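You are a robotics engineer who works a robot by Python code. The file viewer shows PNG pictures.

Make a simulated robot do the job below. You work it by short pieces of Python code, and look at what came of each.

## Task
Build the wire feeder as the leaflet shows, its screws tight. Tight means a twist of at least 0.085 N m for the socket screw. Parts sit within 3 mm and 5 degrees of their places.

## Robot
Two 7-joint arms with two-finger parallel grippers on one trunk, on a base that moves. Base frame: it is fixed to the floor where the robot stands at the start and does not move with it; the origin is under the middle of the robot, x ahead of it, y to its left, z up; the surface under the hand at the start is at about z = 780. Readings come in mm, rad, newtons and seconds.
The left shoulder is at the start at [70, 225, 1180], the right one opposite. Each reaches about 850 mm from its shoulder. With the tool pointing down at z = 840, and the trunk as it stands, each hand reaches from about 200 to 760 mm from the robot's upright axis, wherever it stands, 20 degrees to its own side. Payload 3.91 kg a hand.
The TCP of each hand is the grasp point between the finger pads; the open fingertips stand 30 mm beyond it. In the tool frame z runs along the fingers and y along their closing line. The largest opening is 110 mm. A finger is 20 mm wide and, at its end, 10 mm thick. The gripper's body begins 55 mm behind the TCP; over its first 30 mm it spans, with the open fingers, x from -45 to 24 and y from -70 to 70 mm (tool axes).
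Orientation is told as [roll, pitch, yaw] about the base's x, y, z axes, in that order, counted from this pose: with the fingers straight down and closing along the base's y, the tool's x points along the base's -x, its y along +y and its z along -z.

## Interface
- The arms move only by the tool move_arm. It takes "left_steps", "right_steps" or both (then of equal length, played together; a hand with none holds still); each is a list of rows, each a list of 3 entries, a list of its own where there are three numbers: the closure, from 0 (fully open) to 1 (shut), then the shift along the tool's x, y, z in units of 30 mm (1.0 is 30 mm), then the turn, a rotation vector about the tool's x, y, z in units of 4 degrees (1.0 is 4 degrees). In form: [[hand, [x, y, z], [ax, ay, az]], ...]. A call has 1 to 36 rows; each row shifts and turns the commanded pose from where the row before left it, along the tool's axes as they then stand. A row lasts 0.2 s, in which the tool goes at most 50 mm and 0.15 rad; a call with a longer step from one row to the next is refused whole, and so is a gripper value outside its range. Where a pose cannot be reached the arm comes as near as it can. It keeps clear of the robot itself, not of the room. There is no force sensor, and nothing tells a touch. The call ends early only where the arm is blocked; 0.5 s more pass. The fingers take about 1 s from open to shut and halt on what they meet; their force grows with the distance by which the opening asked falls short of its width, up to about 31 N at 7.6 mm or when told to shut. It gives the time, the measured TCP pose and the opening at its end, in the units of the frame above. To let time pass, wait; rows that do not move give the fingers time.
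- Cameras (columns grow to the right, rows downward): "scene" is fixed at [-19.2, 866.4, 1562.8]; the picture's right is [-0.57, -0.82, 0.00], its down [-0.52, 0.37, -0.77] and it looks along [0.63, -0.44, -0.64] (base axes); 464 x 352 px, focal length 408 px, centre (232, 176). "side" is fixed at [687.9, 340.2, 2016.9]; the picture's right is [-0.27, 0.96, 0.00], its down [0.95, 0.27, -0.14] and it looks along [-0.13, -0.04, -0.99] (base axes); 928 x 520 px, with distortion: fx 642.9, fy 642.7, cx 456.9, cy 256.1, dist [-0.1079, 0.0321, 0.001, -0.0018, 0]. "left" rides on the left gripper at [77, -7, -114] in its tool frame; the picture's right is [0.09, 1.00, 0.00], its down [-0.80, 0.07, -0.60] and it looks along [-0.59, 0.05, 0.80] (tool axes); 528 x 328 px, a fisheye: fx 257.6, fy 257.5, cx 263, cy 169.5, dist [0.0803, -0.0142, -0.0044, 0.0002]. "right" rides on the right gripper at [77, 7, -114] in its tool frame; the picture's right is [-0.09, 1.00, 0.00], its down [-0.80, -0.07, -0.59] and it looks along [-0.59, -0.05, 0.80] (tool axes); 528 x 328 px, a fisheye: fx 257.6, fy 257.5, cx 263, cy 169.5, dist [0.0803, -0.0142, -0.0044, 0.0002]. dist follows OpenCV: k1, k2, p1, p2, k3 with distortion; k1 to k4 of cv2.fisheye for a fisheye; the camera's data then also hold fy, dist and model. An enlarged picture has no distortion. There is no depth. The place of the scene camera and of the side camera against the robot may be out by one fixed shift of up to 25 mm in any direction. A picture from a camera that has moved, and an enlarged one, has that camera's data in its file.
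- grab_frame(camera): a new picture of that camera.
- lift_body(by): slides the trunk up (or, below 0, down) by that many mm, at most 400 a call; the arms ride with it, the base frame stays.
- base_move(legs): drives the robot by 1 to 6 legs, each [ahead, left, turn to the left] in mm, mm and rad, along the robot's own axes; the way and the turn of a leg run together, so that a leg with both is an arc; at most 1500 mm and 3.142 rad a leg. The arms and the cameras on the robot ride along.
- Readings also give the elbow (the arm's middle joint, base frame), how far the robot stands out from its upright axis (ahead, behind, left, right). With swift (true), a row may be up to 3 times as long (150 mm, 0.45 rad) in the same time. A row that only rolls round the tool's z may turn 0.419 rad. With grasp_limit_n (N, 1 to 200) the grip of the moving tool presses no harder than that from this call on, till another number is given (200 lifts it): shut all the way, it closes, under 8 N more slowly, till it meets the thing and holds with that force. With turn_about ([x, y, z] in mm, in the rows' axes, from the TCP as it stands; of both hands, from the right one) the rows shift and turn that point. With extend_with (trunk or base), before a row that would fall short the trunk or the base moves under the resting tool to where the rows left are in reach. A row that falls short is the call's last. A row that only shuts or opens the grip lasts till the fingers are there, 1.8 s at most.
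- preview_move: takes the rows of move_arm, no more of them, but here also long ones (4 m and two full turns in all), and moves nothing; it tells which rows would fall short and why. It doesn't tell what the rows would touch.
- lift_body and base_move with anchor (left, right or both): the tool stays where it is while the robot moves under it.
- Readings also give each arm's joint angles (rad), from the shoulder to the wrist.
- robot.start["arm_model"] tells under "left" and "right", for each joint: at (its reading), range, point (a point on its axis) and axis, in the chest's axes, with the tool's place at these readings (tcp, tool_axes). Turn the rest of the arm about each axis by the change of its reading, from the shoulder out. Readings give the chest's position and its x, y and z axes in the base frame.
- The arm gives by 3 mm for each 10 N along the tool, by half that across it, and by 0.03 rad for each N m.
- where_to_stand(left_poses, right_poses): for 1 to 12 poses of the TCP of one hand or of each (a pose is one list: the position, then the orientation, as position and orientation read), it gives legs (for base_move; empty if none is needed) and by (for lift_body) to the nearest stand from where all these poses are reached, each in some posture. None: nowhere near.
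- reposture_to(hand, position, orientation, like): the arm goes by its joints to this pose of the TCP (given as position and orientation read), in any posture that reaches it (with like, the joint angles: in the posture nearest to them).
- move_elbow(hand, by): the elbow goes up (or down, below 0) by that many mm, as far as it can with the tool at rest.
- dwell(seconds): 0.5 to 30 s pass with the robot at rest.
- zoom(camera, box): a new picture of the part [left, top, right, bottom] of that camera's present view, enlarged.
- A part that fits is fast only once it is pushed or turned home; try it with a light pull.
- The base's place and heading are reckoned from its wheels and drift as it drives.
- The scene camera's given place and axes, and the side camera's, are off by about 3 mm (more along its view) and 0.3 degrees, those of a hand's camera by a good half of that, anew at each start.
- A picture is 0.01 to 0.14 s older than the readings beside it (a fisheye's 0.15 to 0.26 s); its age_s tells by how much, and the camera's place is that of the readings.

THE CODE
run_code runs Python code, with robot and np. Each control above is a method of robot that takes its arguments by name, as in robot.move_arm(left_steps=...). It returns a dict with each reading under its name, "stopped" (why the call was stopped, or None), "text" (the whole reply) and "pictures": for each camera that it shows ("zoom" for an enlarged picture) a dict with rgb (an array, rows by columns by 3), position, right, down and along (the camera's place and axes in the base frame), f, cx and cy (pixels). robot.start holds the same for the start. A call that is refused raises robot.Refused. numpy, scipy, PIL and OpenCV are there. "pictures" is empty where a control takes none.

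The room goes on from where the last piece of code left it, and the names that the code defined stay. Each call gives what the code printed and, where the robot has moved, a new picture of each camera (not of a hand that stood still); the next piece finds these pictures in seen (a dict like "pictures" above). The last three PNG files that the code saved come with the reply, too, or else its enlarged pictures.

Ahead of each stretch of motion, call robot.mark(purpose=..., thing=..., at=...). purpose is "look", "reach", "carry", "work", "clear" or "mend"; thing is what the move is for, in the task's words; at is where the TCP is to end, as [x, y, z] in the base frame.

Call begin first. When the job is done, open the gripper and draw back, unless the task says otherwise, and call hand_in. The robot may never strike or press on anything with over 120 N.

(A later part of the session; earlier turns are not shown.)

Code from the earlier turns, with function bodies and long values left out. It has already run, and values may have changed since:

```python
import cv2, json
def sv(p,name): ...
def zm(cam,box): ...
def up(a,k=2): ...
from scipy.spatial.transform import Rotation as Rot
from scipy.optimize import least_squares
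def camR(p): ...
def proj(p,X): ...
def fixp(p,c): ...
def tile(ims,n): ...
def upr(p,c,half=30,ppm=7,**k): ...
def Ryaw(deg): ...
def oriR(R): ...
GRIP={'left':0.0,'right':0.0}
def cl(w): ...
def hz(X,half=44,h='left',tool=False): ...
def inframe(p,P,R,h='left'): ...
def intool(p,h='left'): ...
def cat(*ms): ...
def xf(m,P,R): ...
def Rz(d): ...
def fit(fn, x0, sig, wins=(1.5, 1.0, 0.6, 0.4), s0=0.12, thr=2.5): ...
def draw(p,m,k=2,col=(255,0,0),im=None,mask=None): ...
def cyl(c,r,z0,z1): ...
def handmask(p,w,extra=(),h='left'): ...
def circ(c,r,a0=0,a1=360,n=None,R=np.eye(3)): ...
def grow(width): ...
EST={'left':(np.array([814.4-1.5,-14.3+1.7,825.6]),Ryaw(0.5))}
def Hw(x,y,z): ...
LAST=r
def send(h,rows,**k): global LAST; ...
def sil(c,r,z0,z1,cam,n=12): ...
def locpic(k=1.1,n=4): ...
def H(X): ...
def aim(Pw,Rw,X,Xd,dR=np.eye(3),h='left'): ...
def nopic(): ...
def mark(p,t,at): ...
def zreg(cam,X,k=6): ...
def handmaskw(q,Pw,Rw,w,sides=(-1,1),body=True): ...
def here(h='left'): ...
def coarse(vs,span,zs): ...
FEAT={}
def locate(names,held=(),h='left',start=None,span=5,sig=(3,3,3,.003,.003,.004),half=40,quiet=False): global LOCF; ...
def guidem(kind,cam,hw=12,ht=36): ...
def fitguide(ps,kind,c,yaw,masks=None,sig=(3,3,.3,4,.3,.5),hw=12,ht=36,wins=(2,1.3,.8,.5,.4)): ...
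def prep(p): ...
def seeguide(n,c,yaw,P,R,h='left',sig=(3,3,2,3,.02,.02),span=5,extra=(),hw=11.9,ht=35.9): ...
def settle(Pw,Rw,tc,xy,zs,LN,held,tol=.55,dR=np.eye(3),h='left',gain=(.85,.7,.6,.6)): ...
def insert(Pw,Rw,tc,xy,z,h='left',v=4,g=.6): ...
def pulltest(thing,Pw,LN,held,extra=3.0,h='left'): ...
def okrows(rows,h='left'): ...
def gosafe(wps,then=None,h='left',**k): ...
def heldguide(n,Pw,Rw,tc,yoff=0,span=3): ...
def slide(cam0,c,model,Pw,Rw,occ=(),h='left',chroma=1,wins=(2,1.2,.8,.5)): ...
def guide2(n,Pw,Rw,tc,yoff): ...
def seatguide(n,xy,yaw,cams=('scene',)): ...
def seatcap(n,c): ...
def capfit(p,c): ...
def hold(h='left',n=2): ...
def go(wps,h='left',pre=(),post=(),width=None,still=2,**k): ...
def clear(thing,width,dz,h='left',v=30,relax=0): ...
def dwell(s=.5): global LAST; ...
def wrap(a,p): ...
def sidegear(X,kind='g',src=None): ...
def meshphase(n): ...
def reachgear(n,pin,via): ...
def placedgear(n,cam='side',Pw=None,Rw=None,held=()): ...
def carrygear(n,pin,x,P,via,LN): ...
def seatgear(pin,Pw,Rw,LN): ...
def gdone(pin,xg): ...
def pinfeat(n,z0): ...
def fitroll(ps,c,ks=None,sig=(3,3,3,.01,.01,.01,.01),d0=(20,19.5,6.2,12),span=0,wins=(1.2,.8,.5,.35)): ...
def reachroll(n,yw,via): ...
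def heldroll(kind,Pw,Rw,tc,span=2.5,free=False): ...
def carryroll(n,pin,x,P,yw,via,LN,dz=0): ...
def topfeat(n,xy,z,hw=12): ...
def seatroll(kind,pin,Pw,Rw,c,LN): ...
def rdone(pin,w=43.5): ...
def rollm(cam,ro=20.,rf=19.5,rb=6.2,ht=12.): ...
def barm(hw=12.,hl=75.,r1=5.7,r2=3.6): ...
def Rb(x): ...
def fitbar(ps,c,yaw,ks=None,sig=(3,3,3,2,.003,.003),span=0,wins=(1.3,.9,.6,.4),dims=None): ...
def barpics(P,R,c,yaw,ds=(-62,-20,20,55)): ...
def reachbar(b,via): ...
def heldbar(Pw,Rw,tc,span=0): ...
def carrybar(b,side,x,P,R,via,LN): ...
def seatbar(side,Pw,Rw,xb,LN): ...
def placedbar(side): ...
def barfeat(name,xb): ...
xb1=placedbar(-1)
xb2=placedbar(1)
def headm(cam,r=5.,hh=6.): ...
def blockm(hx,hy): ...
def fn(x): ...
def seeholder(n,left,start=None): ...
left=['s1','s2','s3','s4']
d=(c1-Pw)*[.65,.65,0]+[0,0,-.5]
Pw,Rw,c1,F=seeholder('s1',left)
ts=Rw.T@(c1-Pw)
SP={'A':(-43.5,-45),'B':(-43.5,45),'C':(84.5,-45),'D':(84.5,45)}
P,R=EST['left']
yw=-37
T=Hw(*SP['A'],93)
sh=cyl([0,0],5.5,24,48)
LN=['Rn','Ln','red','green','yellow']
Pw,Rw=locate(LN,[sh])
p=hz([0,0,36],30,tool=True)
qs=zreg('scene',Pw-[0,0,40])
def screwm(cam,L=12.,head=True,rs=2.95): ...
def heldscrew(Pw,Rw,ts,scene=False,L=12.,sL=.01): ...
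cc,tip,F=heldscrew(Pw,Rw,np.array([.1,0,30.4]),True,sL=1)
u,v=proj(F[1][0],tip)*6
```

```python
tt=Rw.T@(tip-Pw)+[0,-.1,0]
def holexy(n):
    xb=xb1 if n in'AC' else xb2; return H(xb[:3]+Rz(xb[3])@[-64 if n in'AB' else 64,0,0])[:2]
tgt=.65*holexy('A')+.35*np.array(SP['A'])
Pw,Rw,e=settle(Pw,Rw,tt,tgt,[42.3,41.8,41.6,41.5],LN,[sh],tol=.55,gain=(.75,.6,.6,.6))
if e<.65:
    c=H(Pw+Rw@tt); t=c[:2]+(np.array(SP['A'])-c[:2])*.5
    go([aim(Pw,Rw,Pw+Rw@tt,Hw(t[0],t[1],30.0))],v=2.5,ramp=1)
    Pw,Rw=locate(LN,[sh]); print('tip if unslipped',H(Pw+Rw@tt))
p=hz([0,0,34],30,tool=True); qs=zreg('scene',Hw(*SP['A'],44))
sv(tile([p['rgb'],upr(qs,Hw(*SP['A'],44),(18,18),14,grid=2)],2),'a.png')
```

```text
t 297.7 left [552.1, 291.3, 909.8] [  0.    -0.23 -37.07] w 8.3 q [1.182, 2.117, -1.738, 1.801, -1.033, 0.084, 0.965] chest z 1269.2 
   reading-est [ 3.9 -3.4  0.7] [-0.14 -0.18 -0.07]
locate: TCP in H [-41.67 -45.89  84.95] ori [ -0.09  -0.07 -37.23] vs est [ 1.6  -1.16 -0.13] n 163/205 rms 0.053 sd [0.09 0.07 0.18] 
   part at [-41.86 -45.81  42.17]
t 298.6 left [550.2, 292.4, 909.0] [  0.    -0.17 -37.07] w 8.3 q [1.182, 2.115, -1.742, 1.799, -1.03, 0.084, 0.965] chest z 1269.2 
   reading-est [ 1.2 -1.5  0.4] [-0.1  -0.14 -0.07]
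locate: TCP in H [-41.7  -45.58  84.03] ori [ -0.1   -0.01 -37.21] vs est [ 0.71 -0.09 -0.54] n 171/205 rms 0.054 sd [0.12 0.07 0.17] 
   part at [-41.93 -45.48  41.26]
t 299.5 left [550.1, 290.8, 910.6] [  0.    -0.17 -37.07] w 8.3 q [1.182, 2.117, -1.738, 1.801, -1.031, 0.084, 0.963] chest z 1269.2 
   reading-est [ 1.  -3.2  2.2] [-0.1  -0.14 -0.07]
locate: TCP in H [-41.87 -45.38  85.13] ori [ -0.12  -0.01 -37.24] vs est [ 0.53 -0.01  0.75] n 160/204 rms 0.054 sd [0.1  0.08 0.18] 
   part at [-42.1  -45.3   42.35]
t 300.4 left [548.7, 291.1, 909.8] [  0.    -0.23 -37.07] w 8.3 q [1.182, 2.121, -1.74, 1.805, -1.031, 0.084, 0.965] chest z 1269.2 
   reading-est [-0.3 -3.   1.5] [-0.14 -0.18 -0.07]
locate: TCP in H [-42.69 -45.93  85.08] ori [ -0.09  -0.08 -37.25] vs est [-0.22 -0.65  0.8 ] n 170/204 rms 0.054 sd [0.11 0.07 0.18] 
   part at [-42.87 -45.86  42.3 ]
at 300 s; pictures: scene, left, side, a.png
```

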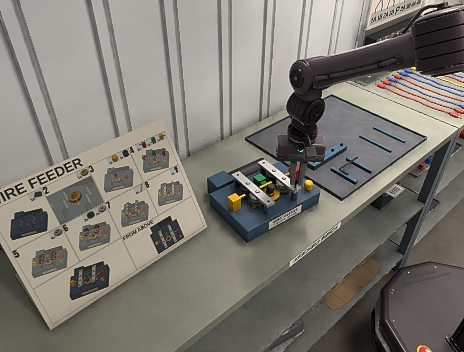

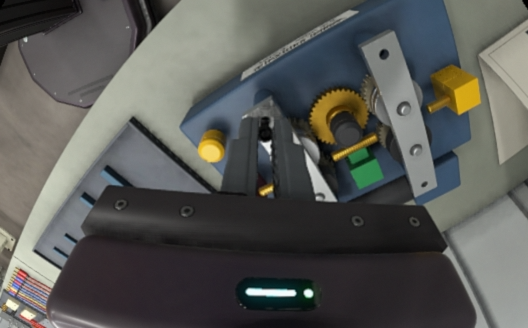

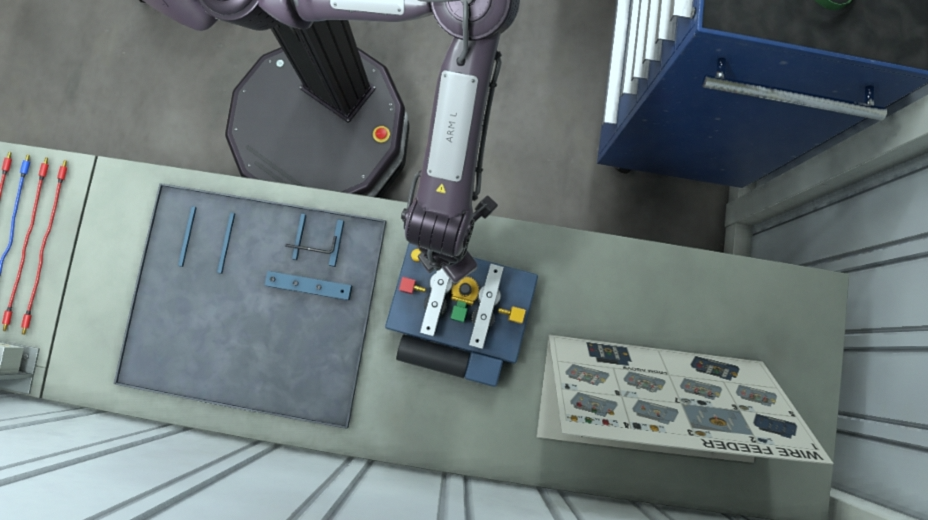

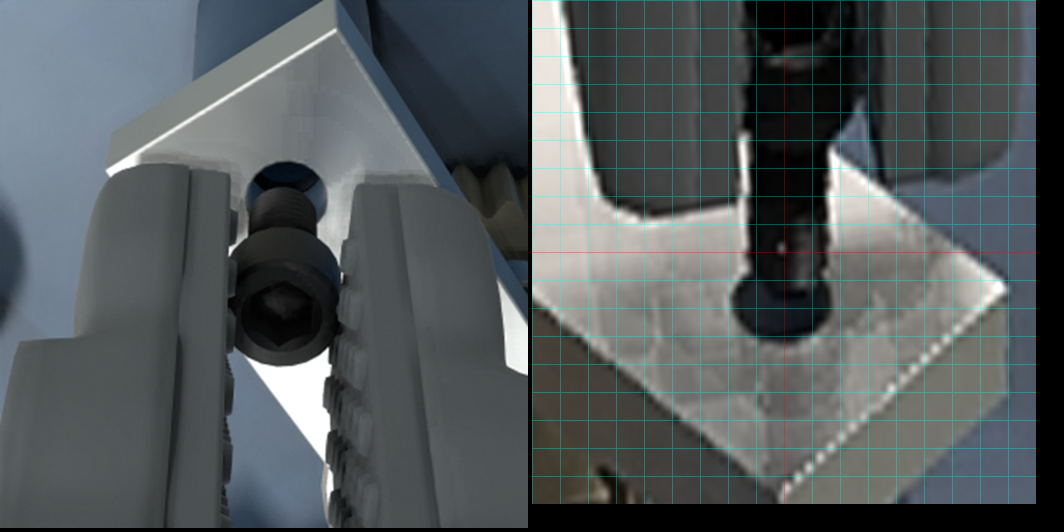

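```python
go([aim(Pw,Rw,Pw+Rw@tt,Hw(-43.25,-45.3,29.6))],v=2.5,ramp=1)
Pw,Rw=locate(LN,[sh]); print('tip if unslipped',H(Pw+Rw@tt))
p=hz([0,0,34],30,tool=True); qs=zreg('scene',Hw(*SP['A'],44))
sv(tile([p['rgb'],upr(qs,Hw(*SP['A'],44),(18,18),14,grid=2)],2),'a.png')
```

```text
t 302.3 left [548.6, 292.0, 900.6] [  0.4   -0.17 -37.13] w 8.2 q [1.18, 2.103, -1.773, 1.789, -0.993, 0.077, 0.963] chest z 1268.5 
   reading-est [ 0.2 -2.   4.2] [ 0.22 -0.38 -0.13]
locate: TCP in H [-43.22 -45.04  75.64] ori [  0.2   -0.09 -37.14] vs est [-0.15  0.33  3.26] n 173/198 rms 0.041 sd [0.08 0.07 0.19] 
tip if unslipped [-43.258 -44.805  32.861]
at 302 s; pictures: scene, left, side, a.png
```

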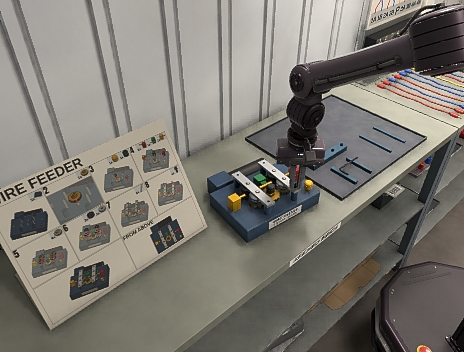

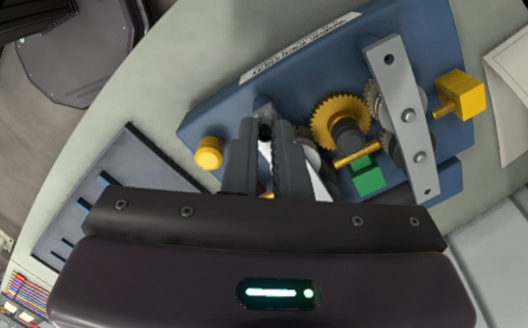

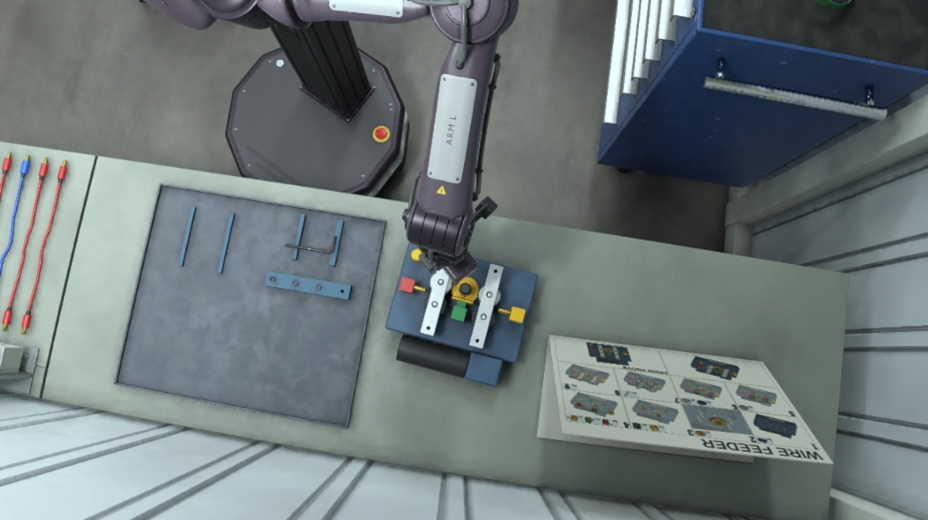

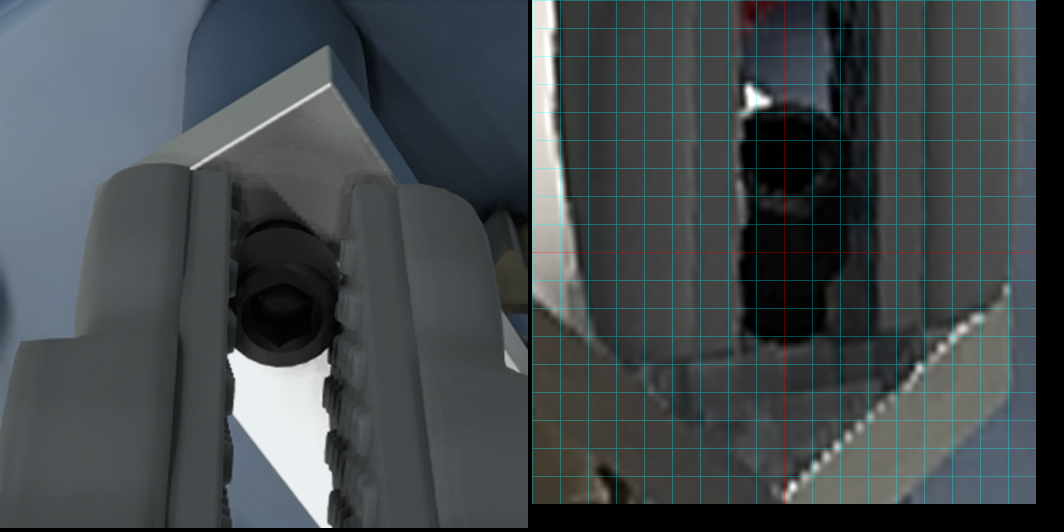

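```python
a=robot.grab_frame(camera='left')['pictures']['left']; b=robot.grab_frame(camera='scene')['pictures']['scene']; c=robot.grab_frame(camera='side')['pictures']['side']
sv(tile([up(a['rgb'],1.6),up(b['rgb'],1.6)],2),'a.png')
k1=zreg('side',[586,40,798]); k2=zreg('scene',[586,40,798])
print(k1['rgb'].shape,k2['rgb'].shape)
sv(tile([k1['rgb'],up(k2['rgb'],1.5)],2),'b.png'); sv(c,'c.png')
```

```text
(518, 928, 3) (352, 464, 3)
at 302 s; pictures: a.png, b.png, c.png
```

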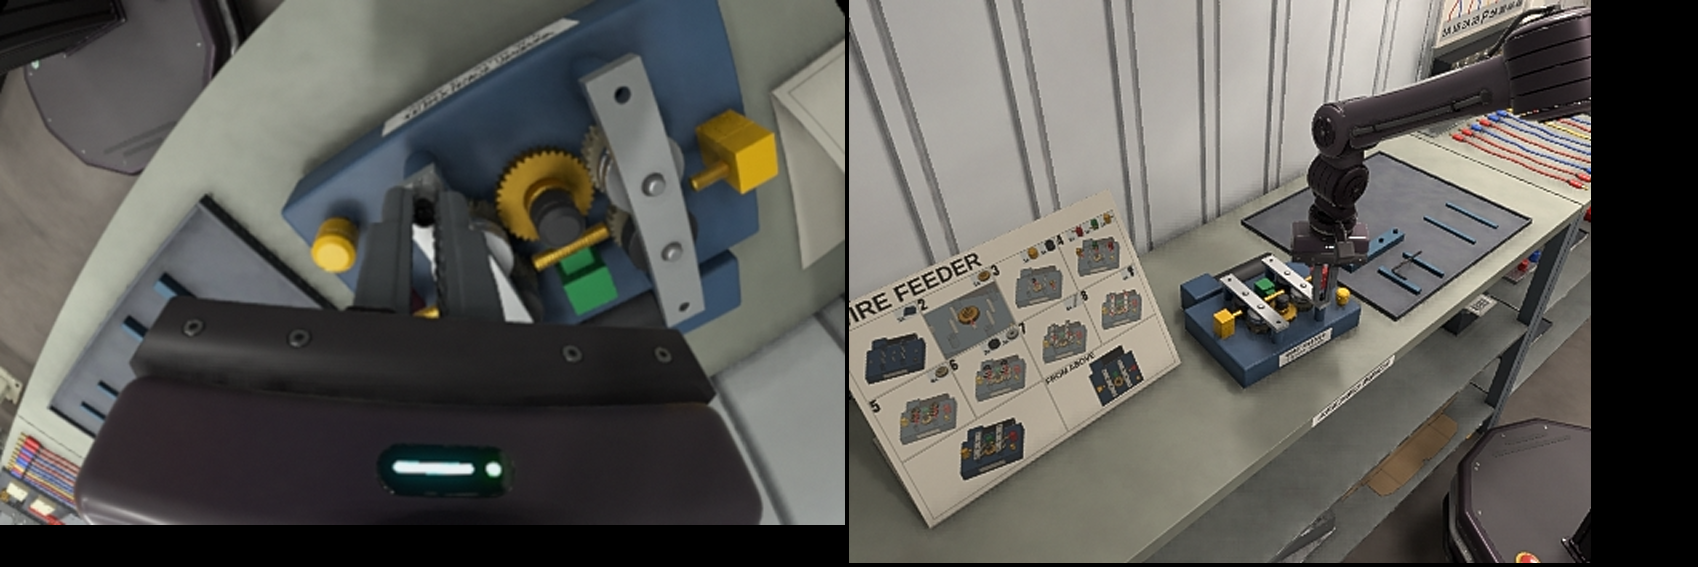

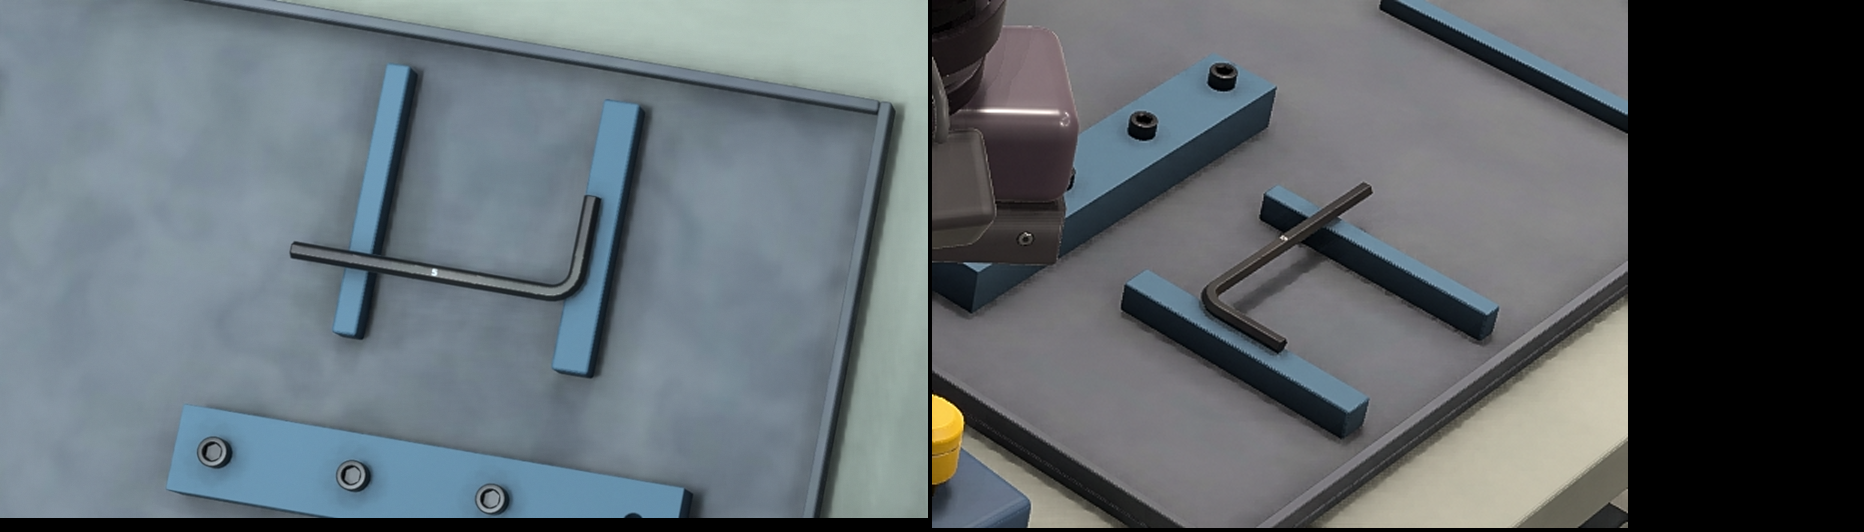

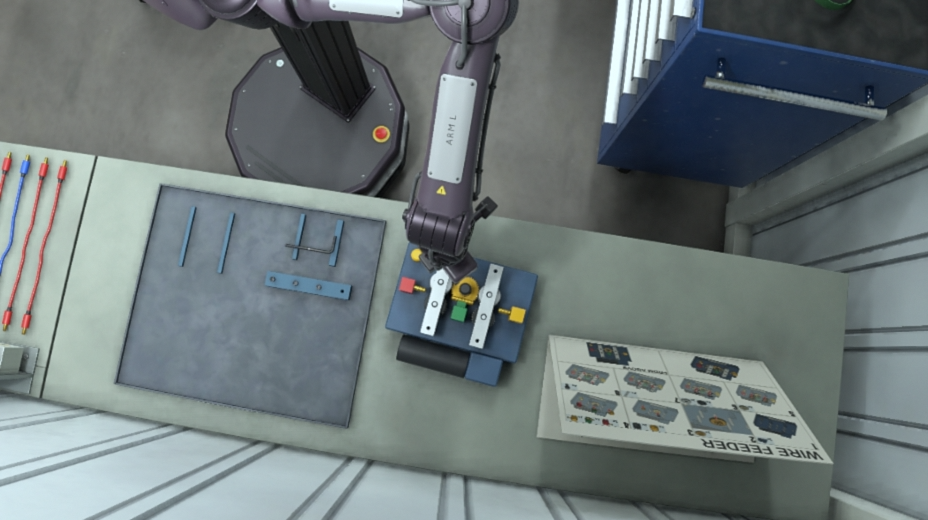

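```python
def rollrows(ang,g,d=(0,0,0),R=None,wmax=.41):
    # ang in rad about the tool's z (positive = clockwise from above); d = world shift, made in the two slow end rows
    s=np.sign(ang); a=abs(ang); e=min(.14,a/2); mid=a-2*e; angs=[e]
    if mid>1e-6:
        n=int(np.ceil(mid/wmax)); angs+=[mid/n]*n
    angs+=[e]; rows=[]; Rc=R.copy()
    for i,t in enumerate(angs):
        sh_=Rc.T@np.array(d,float)/2/30 if i in(0,len(angs)-1) else np.zeros(3)
        rows.append([float(g),[float(v) for v in sh_],[0,0,float(np.degrees(s*t)/4)]]); Rc=Rc@Rot.from_rotvec([0,0,s*t]).as_matrix()
    return rows,Rc
Pw,Rw=locate(LN,[sh]); print(np.degrees(oriR(EST['left'][1])).round(2), H(EST['left'][0]).round(2))
rows,Rn=rollrows(3.8,1,(0,0,-.3),EST['left'][1])
print(robot.preview_move(left_steps=rows)['text'])
```

```text
locate: TCP in H [-43.21 -45.04  75.62] ori [  0.2   -0.1  -37.13] vs est [-0.14  0.33  3.25] n 165/198 rms 0.041 sd [0.09 0.07 0.21] 
[  0.   0. -37.] [-43.07 -45.37  72.37]
every row is in reach
at 302 s; pictures: scene, side, 1012_zoom.png, 1013_zoom.png, 1014_zoom.png
```

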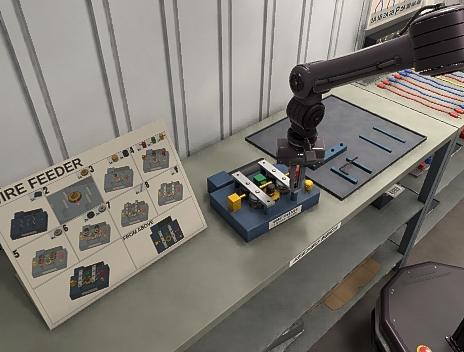

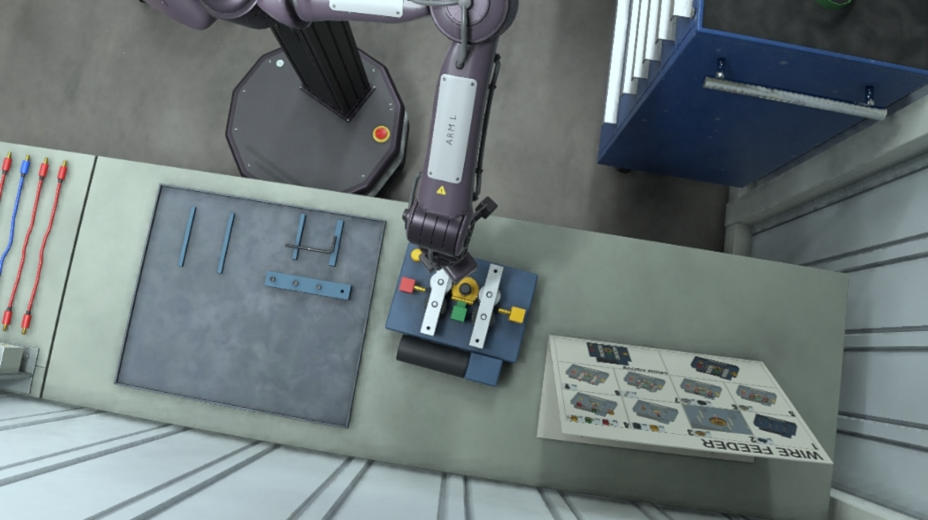

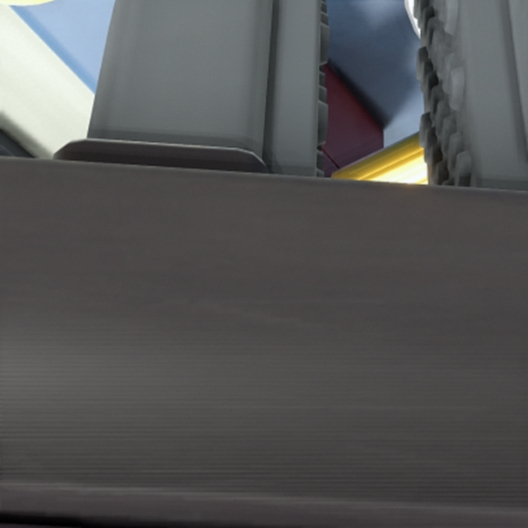

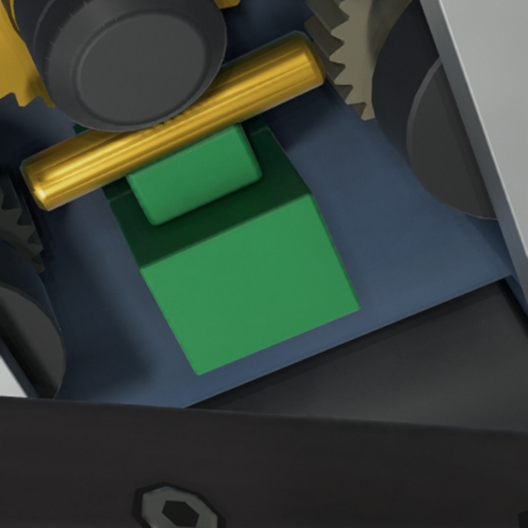

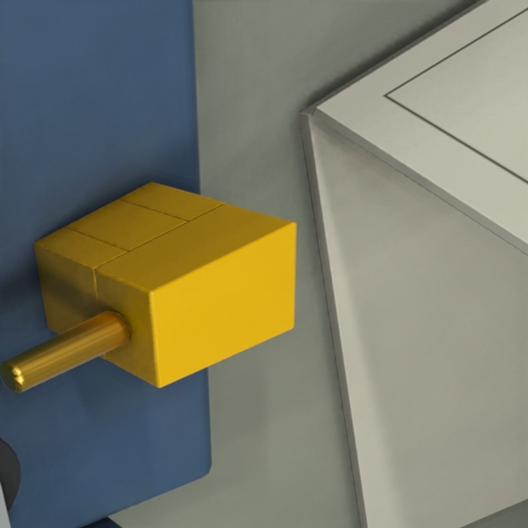

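```python
print(list(FEAT.keys()))
P,R=EST['left']; mark('work','socket screw',P+[0,0,-.3])
rows,Rn=rollrows(3.8,1,(0,0,-.3),R)
send('left',rows+hold()); EST['left']=(P+[0,0,-.3],Rn)
print(LAST['text'])
a=robot.grab_frame(camera='left')['pictures']['left']; p=hz([0,0,34],26,tool=True)
s=zreg('scene',Hw(-43.5,-45,45))
sv(tile([up(a['rgb'],1.6),p['rgb'],s['rgb']],3),'a.png')
```

```text
['P1', 'P2', 'P3', 'P4', 'green', 'red', 'yellow', 'Rn', 'Rf', 'Ln', 'Lf']
t 305.0 left [548.7, 292.4, 899.0] [  0.06  -0.11 105.2 ] w 8.3 q [0.478, 2.103, -1.452, 1.841, -0.597, 0.248, -2.62] chest z 1265.2 
time_s: 305.0
left_position: [548.7, 292.4, 899.0]
left_orientation: [0.001, -0.002, 1.836]
left_width: 8.3
left_joint angles: [0.478, 2.103, -1.452, 1.841, -0.597, 0.248, -2.62]
left_elbow: [365.1, 238.9, 1384.0]
right_position: [571.3, -587.1, 1219.2]
right_orientation: [-0.002, 0.0, -0.354]
right_width: 110.0
right_joint angles: [2.529, 0.552, -2.251, 1.642, -1.463, 0.764, 2.421]
right_elbow: [280.1, -644.3, 1474.0]
left joints allow a turn about the tool's z of: [1.047, -5.934]
trunk travel left (down, up): [-762.0, 178.0]
robot x, y, heading: [189.2, -220.7, -0.346]
stands out: [540.0, 265.0, 657.0, 449.0]
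chest position: [190.2, -220.3, 1265.2]
chest axes: [[0.9389, -0.3442, -0.0024], [0.3442, 0.9389, -0.0005], [0.0024, -0.0003, 1.0]]
at 305 s; pictures: scene, left, side
```

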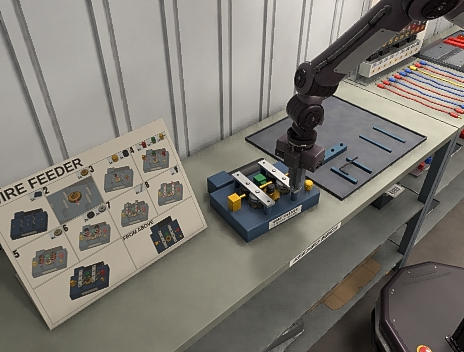

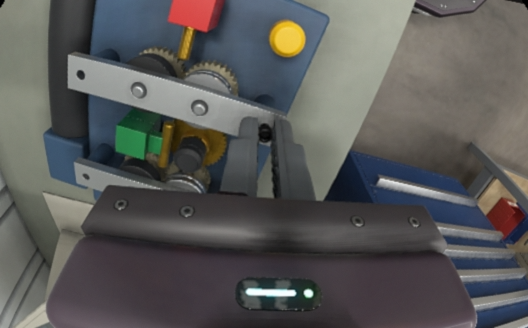

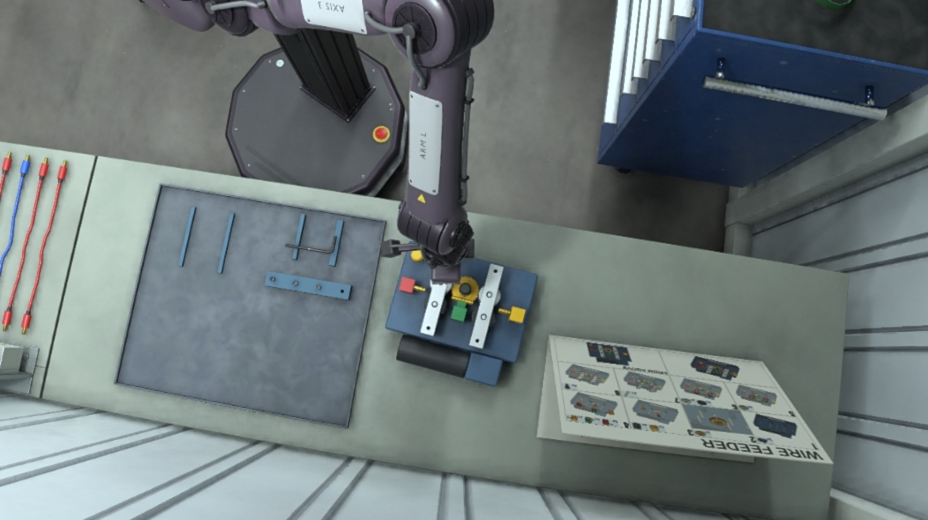

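```python
Pw,Rw=locate(['Rn','Rf','red','green'],[sh]); 
cc,tip,F=heldscrew(Pw,Rw,ts,scene=False)
print(H(cc).round(2))
p=hz([0,0,34],26,tool=True); s=zreg('scene',Hw(-43.5,-45,45))
sv(tile([p['rgb'],draw(F[0][0],F[0][1],1,mask=F[0][2]),s['rgb']],3),'a.png'); sv(locpic(),'b.png')
```

```text
locate: TCP in H [-44.02 -45.13  75.71] ori [  0.01   0.13 105.6 ] vs est [-0.96  0.23  3.63] n 162/179 rms 0.049 sd [0.08 0.13 0.31] 
held screw: head in tool [ 0.19  0.04 30.4 ] tip in tool [ 0.18  0.04 42.4 ] lean [-0.   0.1] L 12.0 tip H [-44.  -45.4  33.3] 26 0.044 [0.22 0.11 0.29 0.01 0.05 0.01]
[-44.   -45.39  45.3 ]
at 305 s; pictures: a.png, b.png
```

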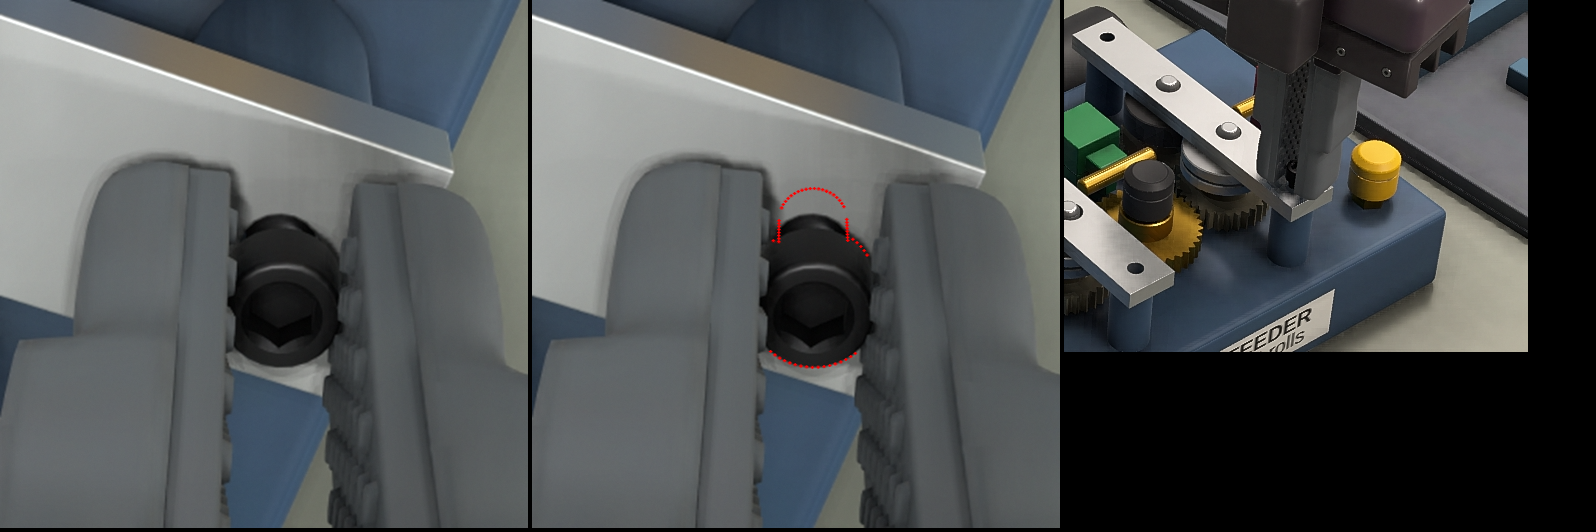

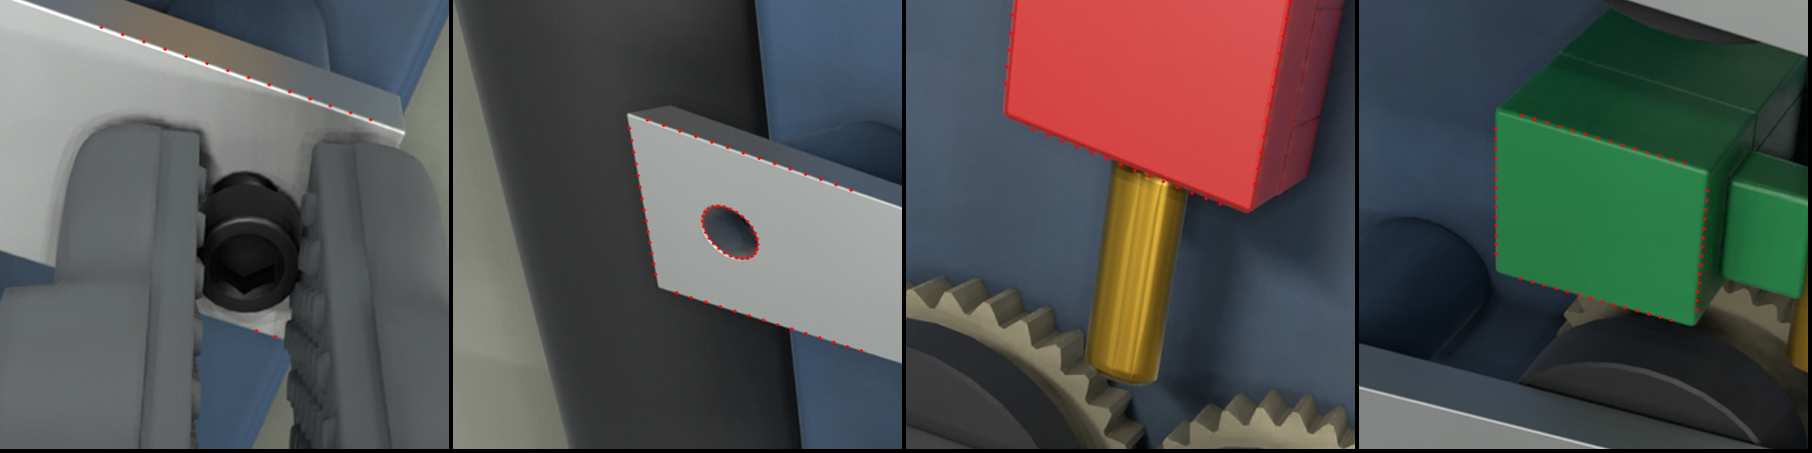

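```python
P,R=EST['left']; mark('work','socket screw',P)
rows,Rn=rollrows(-3.8,cl(20),(0,0,0),R)
send('left',grow(20)+rows+[[cl(20),[0,0,0],[0,0,0]]]*2); EST['left']=(P,Rn)
Pw,Rw=locate(LN,[sh])
p=hz(Hw(-43.5,-45,43),22); s=zreg('scene',Hw(-43.5,-45,45))
q=inframe(p,Pw,Rw)
sv(tile([p['rgb'],upr(q,Hw(-43.5,-45,42),15,16,grid=2),upr(s,Hw(-43.5,-45,42),15,16,grid=2)],3),'a.png')
```

```text
t 308.4 left [548.2, 292.3, 896.5] [ -0.06  -0.23 -37.07] w 20.8 q [1.173, 2.101, -1.778, 1.789, -0.984, 0.08, 0.967] chest z 1267.2 
locate: TCP in H [-44.21 -45.23  70.9 ] ori [ -0.17  -0.02 -37.22] vs est [-1.14  0.12 -1.17] n 165/192 rms 0.038 sd [0.09 0.06 0.14]
at 308 s; pictures: scene, left, side, a.png
```

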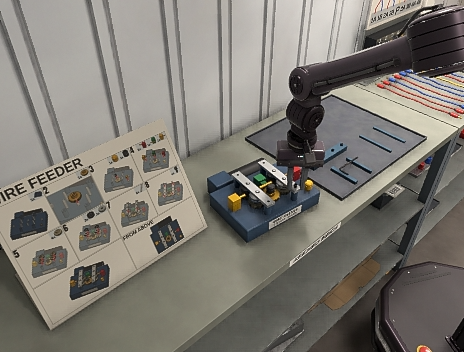

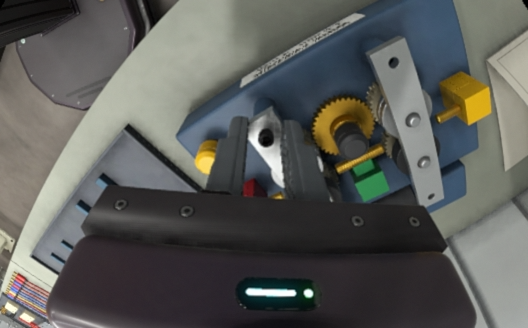

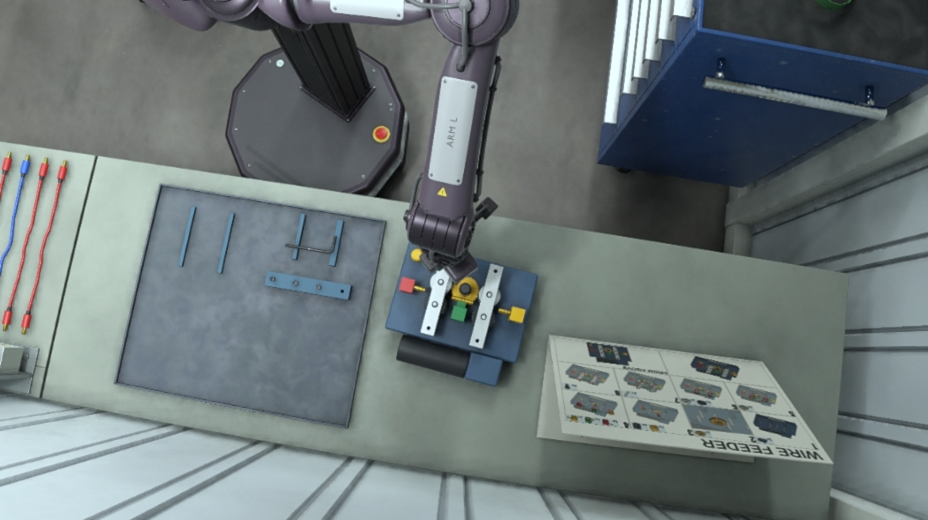

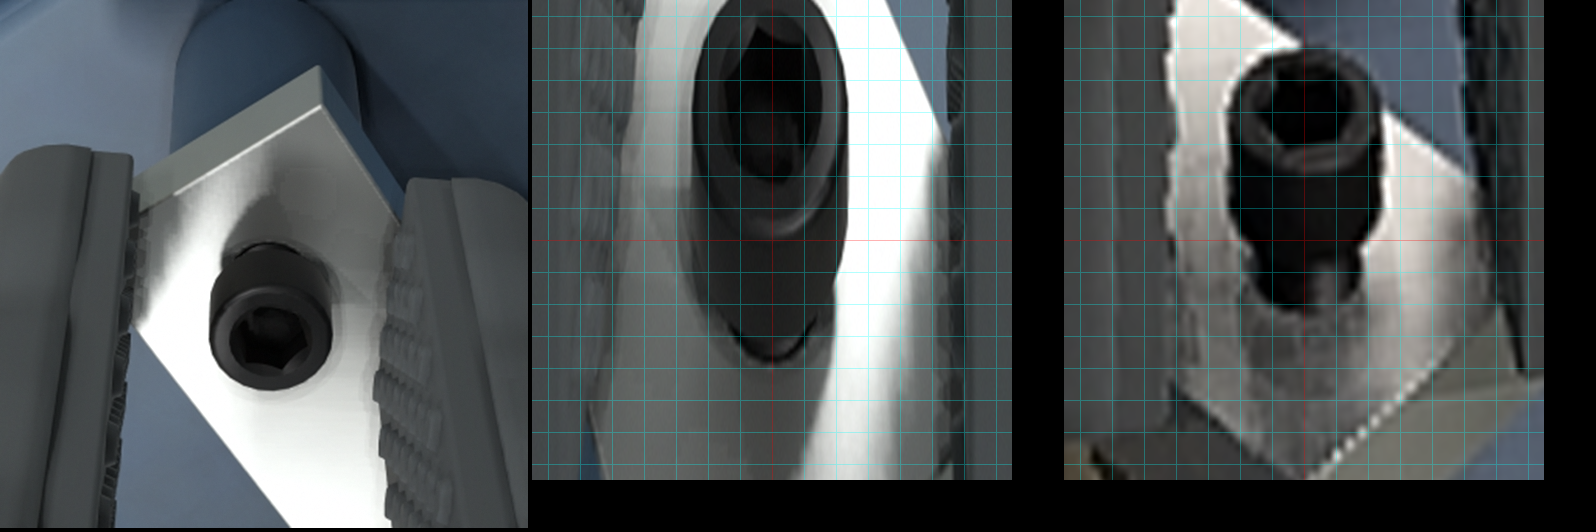

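```python
def seehead(n,Pw,Rw,z0,scene=True,sxy=.5,sz=1.5,pic=False):
    c=Hw(*POST[n],z0); w=LAST['left_width']; vs=[]
    if Pw is not None:
        p=hz(c+[0,0,2],24); q=inframe(p,Pw,Rw); vs.append((q,handmask(p,w)))
    if scene:
        qs=zreg('scene',c); k=None
        if Pw is not None: k=handmaskw(qs,Pw,Rw,w,sides=[s for s in(-1,1) if (Rw@[0,s,0])@(qs['position']-Pw)>0],body=False)
        vs.append((qs,k))
    def hm(cam):
        a=np.degrees(np.arctan2(cam[1],cam[0]))
        return cat(circ([0,0,0],4.97,a-85,a-45,n=6),circ([0,0,0],4.97,a+45,a+85,n=6),circ([0,0,5.5],4.97,a+100,a+260,n=26),sil(np.zeros(3),5,.5,5,cam,5))
    fn=lambda x:[(q,xf(hm(q['position']-c),c+x,np.eye(3)),k) for q,k in vs]
    x,info=fit(fn,[0,0,0],[sxy,sxy,sz],wins=(1.,.7,.45,.3),thr=1.5)
    print('head',n,'underside at',H(c+x).round(2),info['n'],info['rms'],info['sd'].round(2))
    global HF; HF=fn(x); return H(c+x)
POST=dict(A=(-43.5,-45),B=(-43.5,45),C=(84.5,-45),D=(84.5,45))
seehead('A',Pw,Rw,44.5,scene=False,sxy=.05)
seehead('A',None,None,44.5,sxy=.05)
seehead('A',Pw,Rw,44.5)
sv(tile([draw(HF[0][0],HF[0][1],1.5,mask=HF[0][2]),draw(HF[1][0],HF[1][1],6,mask=HF[1][2])[700:1400,1000:1800]],2),'a.png')
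```

```text
head A underside at [-43.49 -44.98  44.79] 37 0.063 [0.05 0.04 0.16]
head A underside at [-43.5  -45.    44.37] 44 0.095 [0.05 0.05 0.11]
head A underside at [-43.27 -45.05  44.37] 86 0.088 [0.15 0.13 0.23]
at 308 s; pictures: a.png
```

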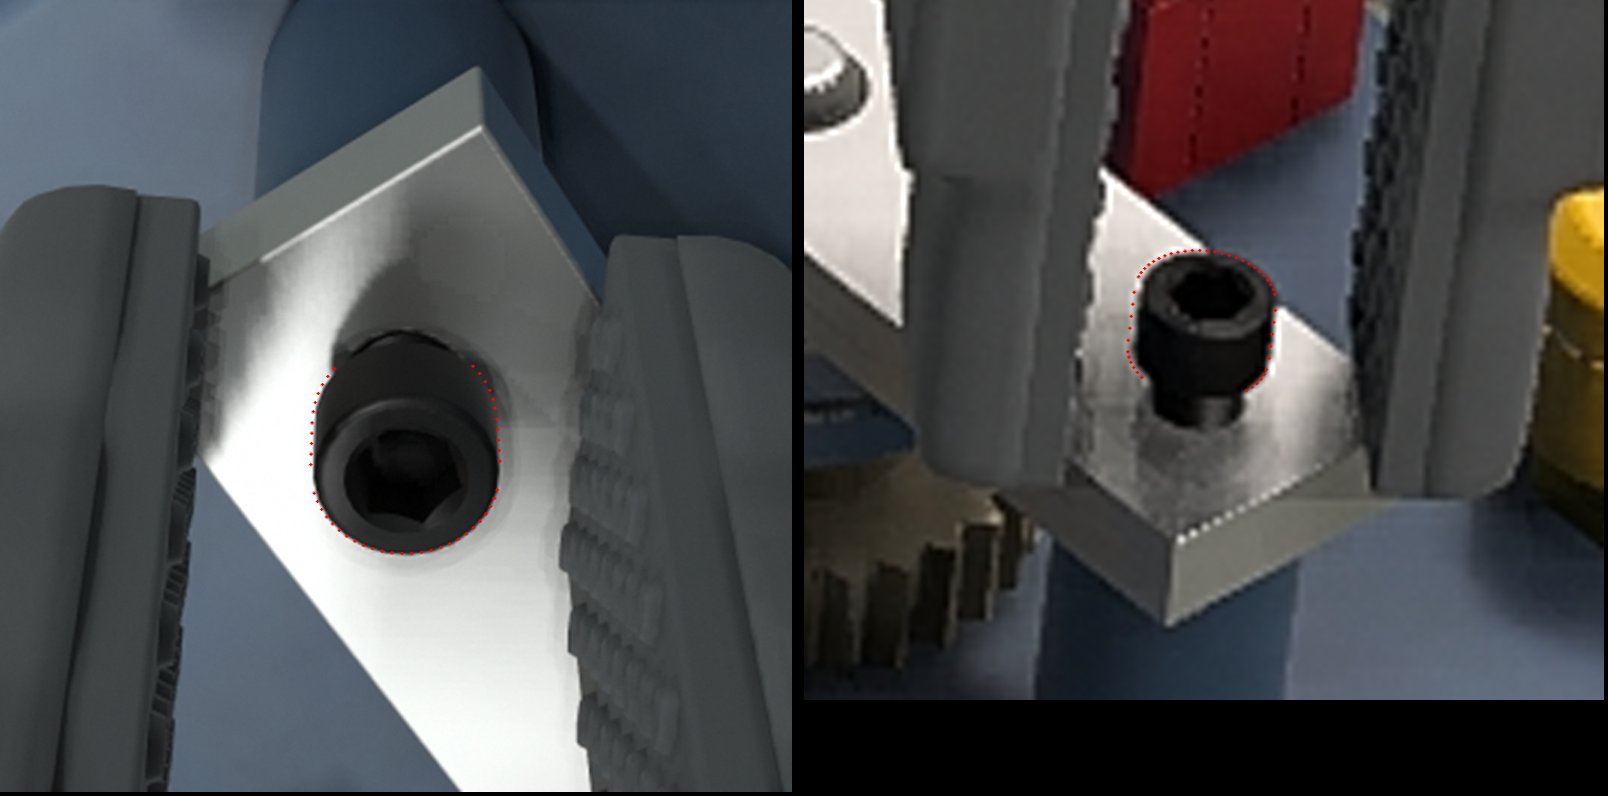

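```python
def doroll(ang,d=(0,0,0),pre=(),post=(),g=None,h='left',**k):
    P,R=EST[h]; g=(pre[-1][0] if len(pre) else GRIP[h]) if g is None else g
    rows,Rn=rollrows(ang,g,d,R); gl=post[-1][0] if len(post) else g
    send(h,list(pre)+rows+list(post)+([[gl,[0,0,0],[0,0,0]]]*2 if not len(post) else []),**k); EST[h]=(P+np.array(d,float),Rn)
EST['left']=(Pw.copy(),EST['left'][1])
tgt=Hw(*POST['A'],72.); d=(tgt-Pw)*.7
mark('work','socket screw',tgt)
doroll(-1.8,d)
Pw,Rw=locate(['Rn','Rf','red','green'],[sh]); z=seehead('A',Pw,Rw,44.5,scene=False,sxy=.05)
print(LAST['text'].split('\n')[10:12]); print('screw in tool',(Rw.T@(Hw(*POST['A'],44.5)-Pw)).round(2))
sv(tile([draw(HF[0][0],HF[0][1],1,mask=HF[0][2]),locpic(.8)],2),'a.png')
```

```text
t 310.1 left [548.1, 292.1, 896.4] [ 0.11  0.11 66.06] w 20.8 q [1.442, 2.14, -1.857, 1.768, -1.169, -0.009, 2.691] chest z 1262.4 
locate: TCP in H [-43.38 -45.    72.45] ori [ 0.27  0.15 65.42] vs est [0.33 0.07 0.78] n 73/98 rms 0.045 sd [0.11 0.16 0.22] 
head A underside at [-43.5  -45.    44.47] 35 0.057 [0.04 0.05 0.17]
['right_elbow: [275.9, -647.8, 1472.3]', "left joints allow a turn about the tool's z of: [6.109, -0.349]"]
screw in tool [-0.03 -0.02 27.95]
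at 310 s; pictures: scene, left, side
```

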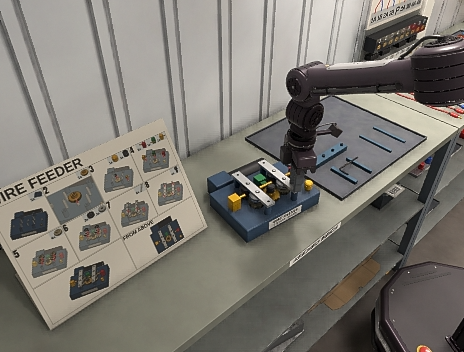

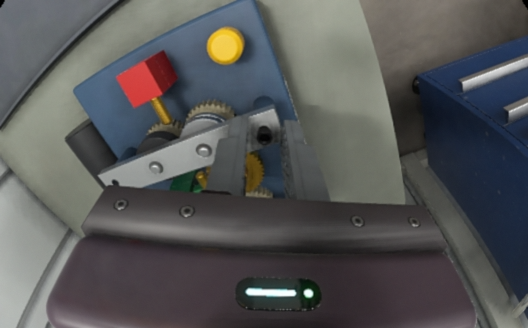

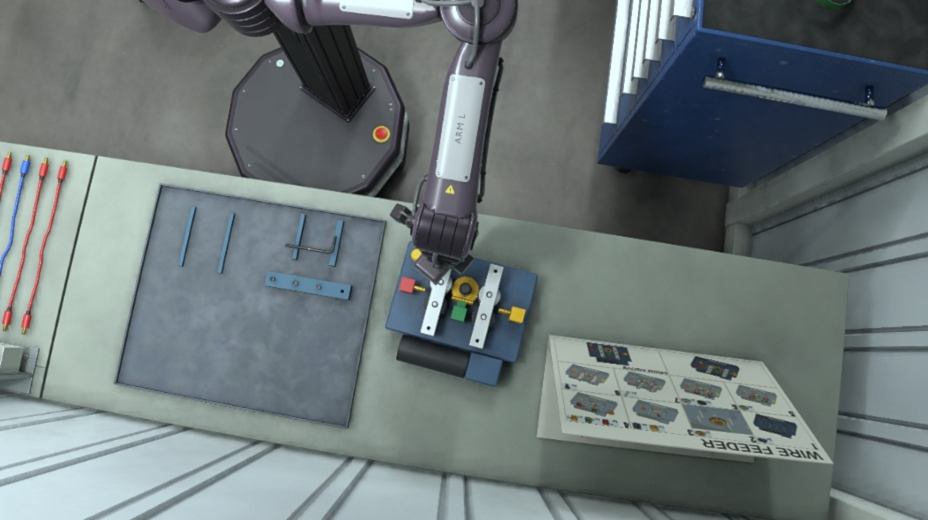

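```python
def snap():
    out=[]
    for u,v in[(60,60),(150,50),(240,50),(330,50),(420,50),(475,130),(380,140),(160,140),(55,150)]:
        out.append(zm('left',[u-44,v-44,u+44,v+44]))
    return dict(p=out,w=LAST['left_width'])
sb=fixp(robot.start['pictures']['side'],'side')
def sidept(u,v,z):
    b=robot.start['pictures']['side']; K=np.array([[b['f'],0,b['cx']],[0,b['fy'],b['cy']],[0,0,1]])
    a=cv2.undistortPoints(np.array([[[u,v]]],float),K,np.array(b['dist'],float))[0,0]; d=np.array([a[0],a[1],1])@camR(sb); return sb['position']+d*(z-sb['position'][2])/d[2]
e0,e1=sidept(100,157,780),sidept(700,248,780); print(e0,e1)
def depthpt(o,d):
    for z,test in((850,lambda X:(lambda h:-70<h[0]<110 and -100<h[1]<100)(H(X))),(782,lambda X:X[0]>np.interp(X[1],[e0[1],e1[1]],[e0[0],e1[0]]))):
        X=o+d*(z-o[2])/d[2]
        if d[2]<0 and test(X): return X
    return o+d*min(1300,(150-o[2])/d[2] if d[2]<0 else 1300)
def posediff(A,B,Pw,Rw):
    obs=[]
    for a,b in zip(A['p'],B['p']):
        m=(handmask(a,A['w'])|handmask(b,B['w'])); m=cv2.dilate(m,np.ones((41,41),np.uint8)); 
        g=[cv2.GaussianBlur(cv2.cvtColor(p['rgb'],cv2.COLOR_RGB2GRAY),(0,0),1.2) for p in(a,b)]
        pts=cv2.goodFeaturesToTrack(g[0],40,.03,20,mask=(m==0).astype(np.uint8),blockSize=9)
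        if pts is None: continue
        kw=dict(winSize=(35,35),maxLevel=3,criteria=(3,40,.002))
        p1,st,er=cv2.calcOpticalFlowPyrLK(g[0],g[1],pts,None,**kw); p0,s2,_=cv2.calcOpticalFlowPyrLK(g[1],g[0],p1,None,**kw)
        ev=cv2.cornerMinEigenVal(g[0],15)
        ok=(st[:,0]==1)&(s2[:,0]==1)&(np.linalg.norm(p0-pts,axis=2)[:,0]<.2)&(pts[:,0].min(1)>25)&(pts[:,0].max(1)<503)&(ev[pts[:,0,1].astype(int),pts[:,0,0].astype(int)]>2e-5)
        qa=inframe(a,Pw,Rw) if False else None
        ta,tb=intool(a,'left'),intool(b,'left')
        for u0,u1 in zip(pts[ok,0]+.5,p1[ok,0]+.5):
            ra=np.array([(u0[0]-a['cx'])/a['f'],(u0[1]-a['cy'])/a['f'],1])@camR(ta); rb=np.array([(u1[0]-b['cx'])/b['f'],(u1[1]-b['cy'])/b['f'],1])@camR(tb)
            ra/=np.linalg.norm(ra); rb/=np.linalg.norm(rb); X=depthpt(Pw+Rw@ta['position'],Rw@ra); obs.append((Rw.T@(X-Pw),rb,ta['position']))
    X=np.array([o[0] for o in obs]); rb=np.array([o[1] for o in obs]); c=obs[0][2]
    def rs(x):
        v=(X-x[:3])@Rot.from_rotvec(x[3:]).as_matrix()-c; v/=np.linalg.norm(v,axis=1)[:,None]; return (v-rb).ravel()*1545
    so=least_squares(rs,np.zeros(6),loss='cauchy',f_scale=3.,x_scale=[1,1,1,.005,.005,.005]); so=least_squares(rs,so.x,loss='cauchy',f_scale=.4,x_scale=[1,1,1,.005,.005,.005])
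    r=np.linalg.norm(so.fun.reshape(-1,3),axis=1); sd=np.sqrt(np.diag(np.linalg.pinv(so.jac.T@so.jac)))*.3
    print('hand moved (tool axes)',so.x[:3].round(2),'mm',np.degrees(so.x[3:]).round(3),'deg; n',len(r),'med px',np.median(r).round(2),'sd',np.degrees(sd[5]).round(4),'=> twist %.3f N m'%(so.x[5]/.03))
    return so.x
EST['left']=(Pw.copy(),EST['left'][1]); mark('work','socket screw',Pw+[0,0,-.5])
doroll(5.6,(0,0,-.5),pre=[[1.,[0,0,0],[0,0,0]]])
Pw,Rw=locate(['Rn','Rf','red','green'],[sh]); SA=snap(); SA2=snap(); posediff(SA,SA2,Pw,Rw); nopic()
```

```text
[ 528.041 -449.774  780.   ] [380.901 762.487 780.   ]
t 314.5 left [548.4, 292.3, 896.0] [ -0.29   0.06 104.68] w 8.7 q [0.445, 2.115, -1.442, 1.854, -0.569, 0.25, -2.615] chest z 1260.8 
locate: TCP in H [-44.16 -45.67  72.75] ori [ -0.12   0.13 105.03] vs est [-0.77 -0.68  0.8 ] n 153/178 rms 0.051 sd [0.08 0.15 0.32] 
hand moved (tool axes) [-0.02 -0.02  0.04] mm [-0.001  0.001 -0.   ] deg; n 115 med px 0.28 sd 0.0034 => twist -0.000 N m
at 315 s; pictures: scene, left, side, z.png
```

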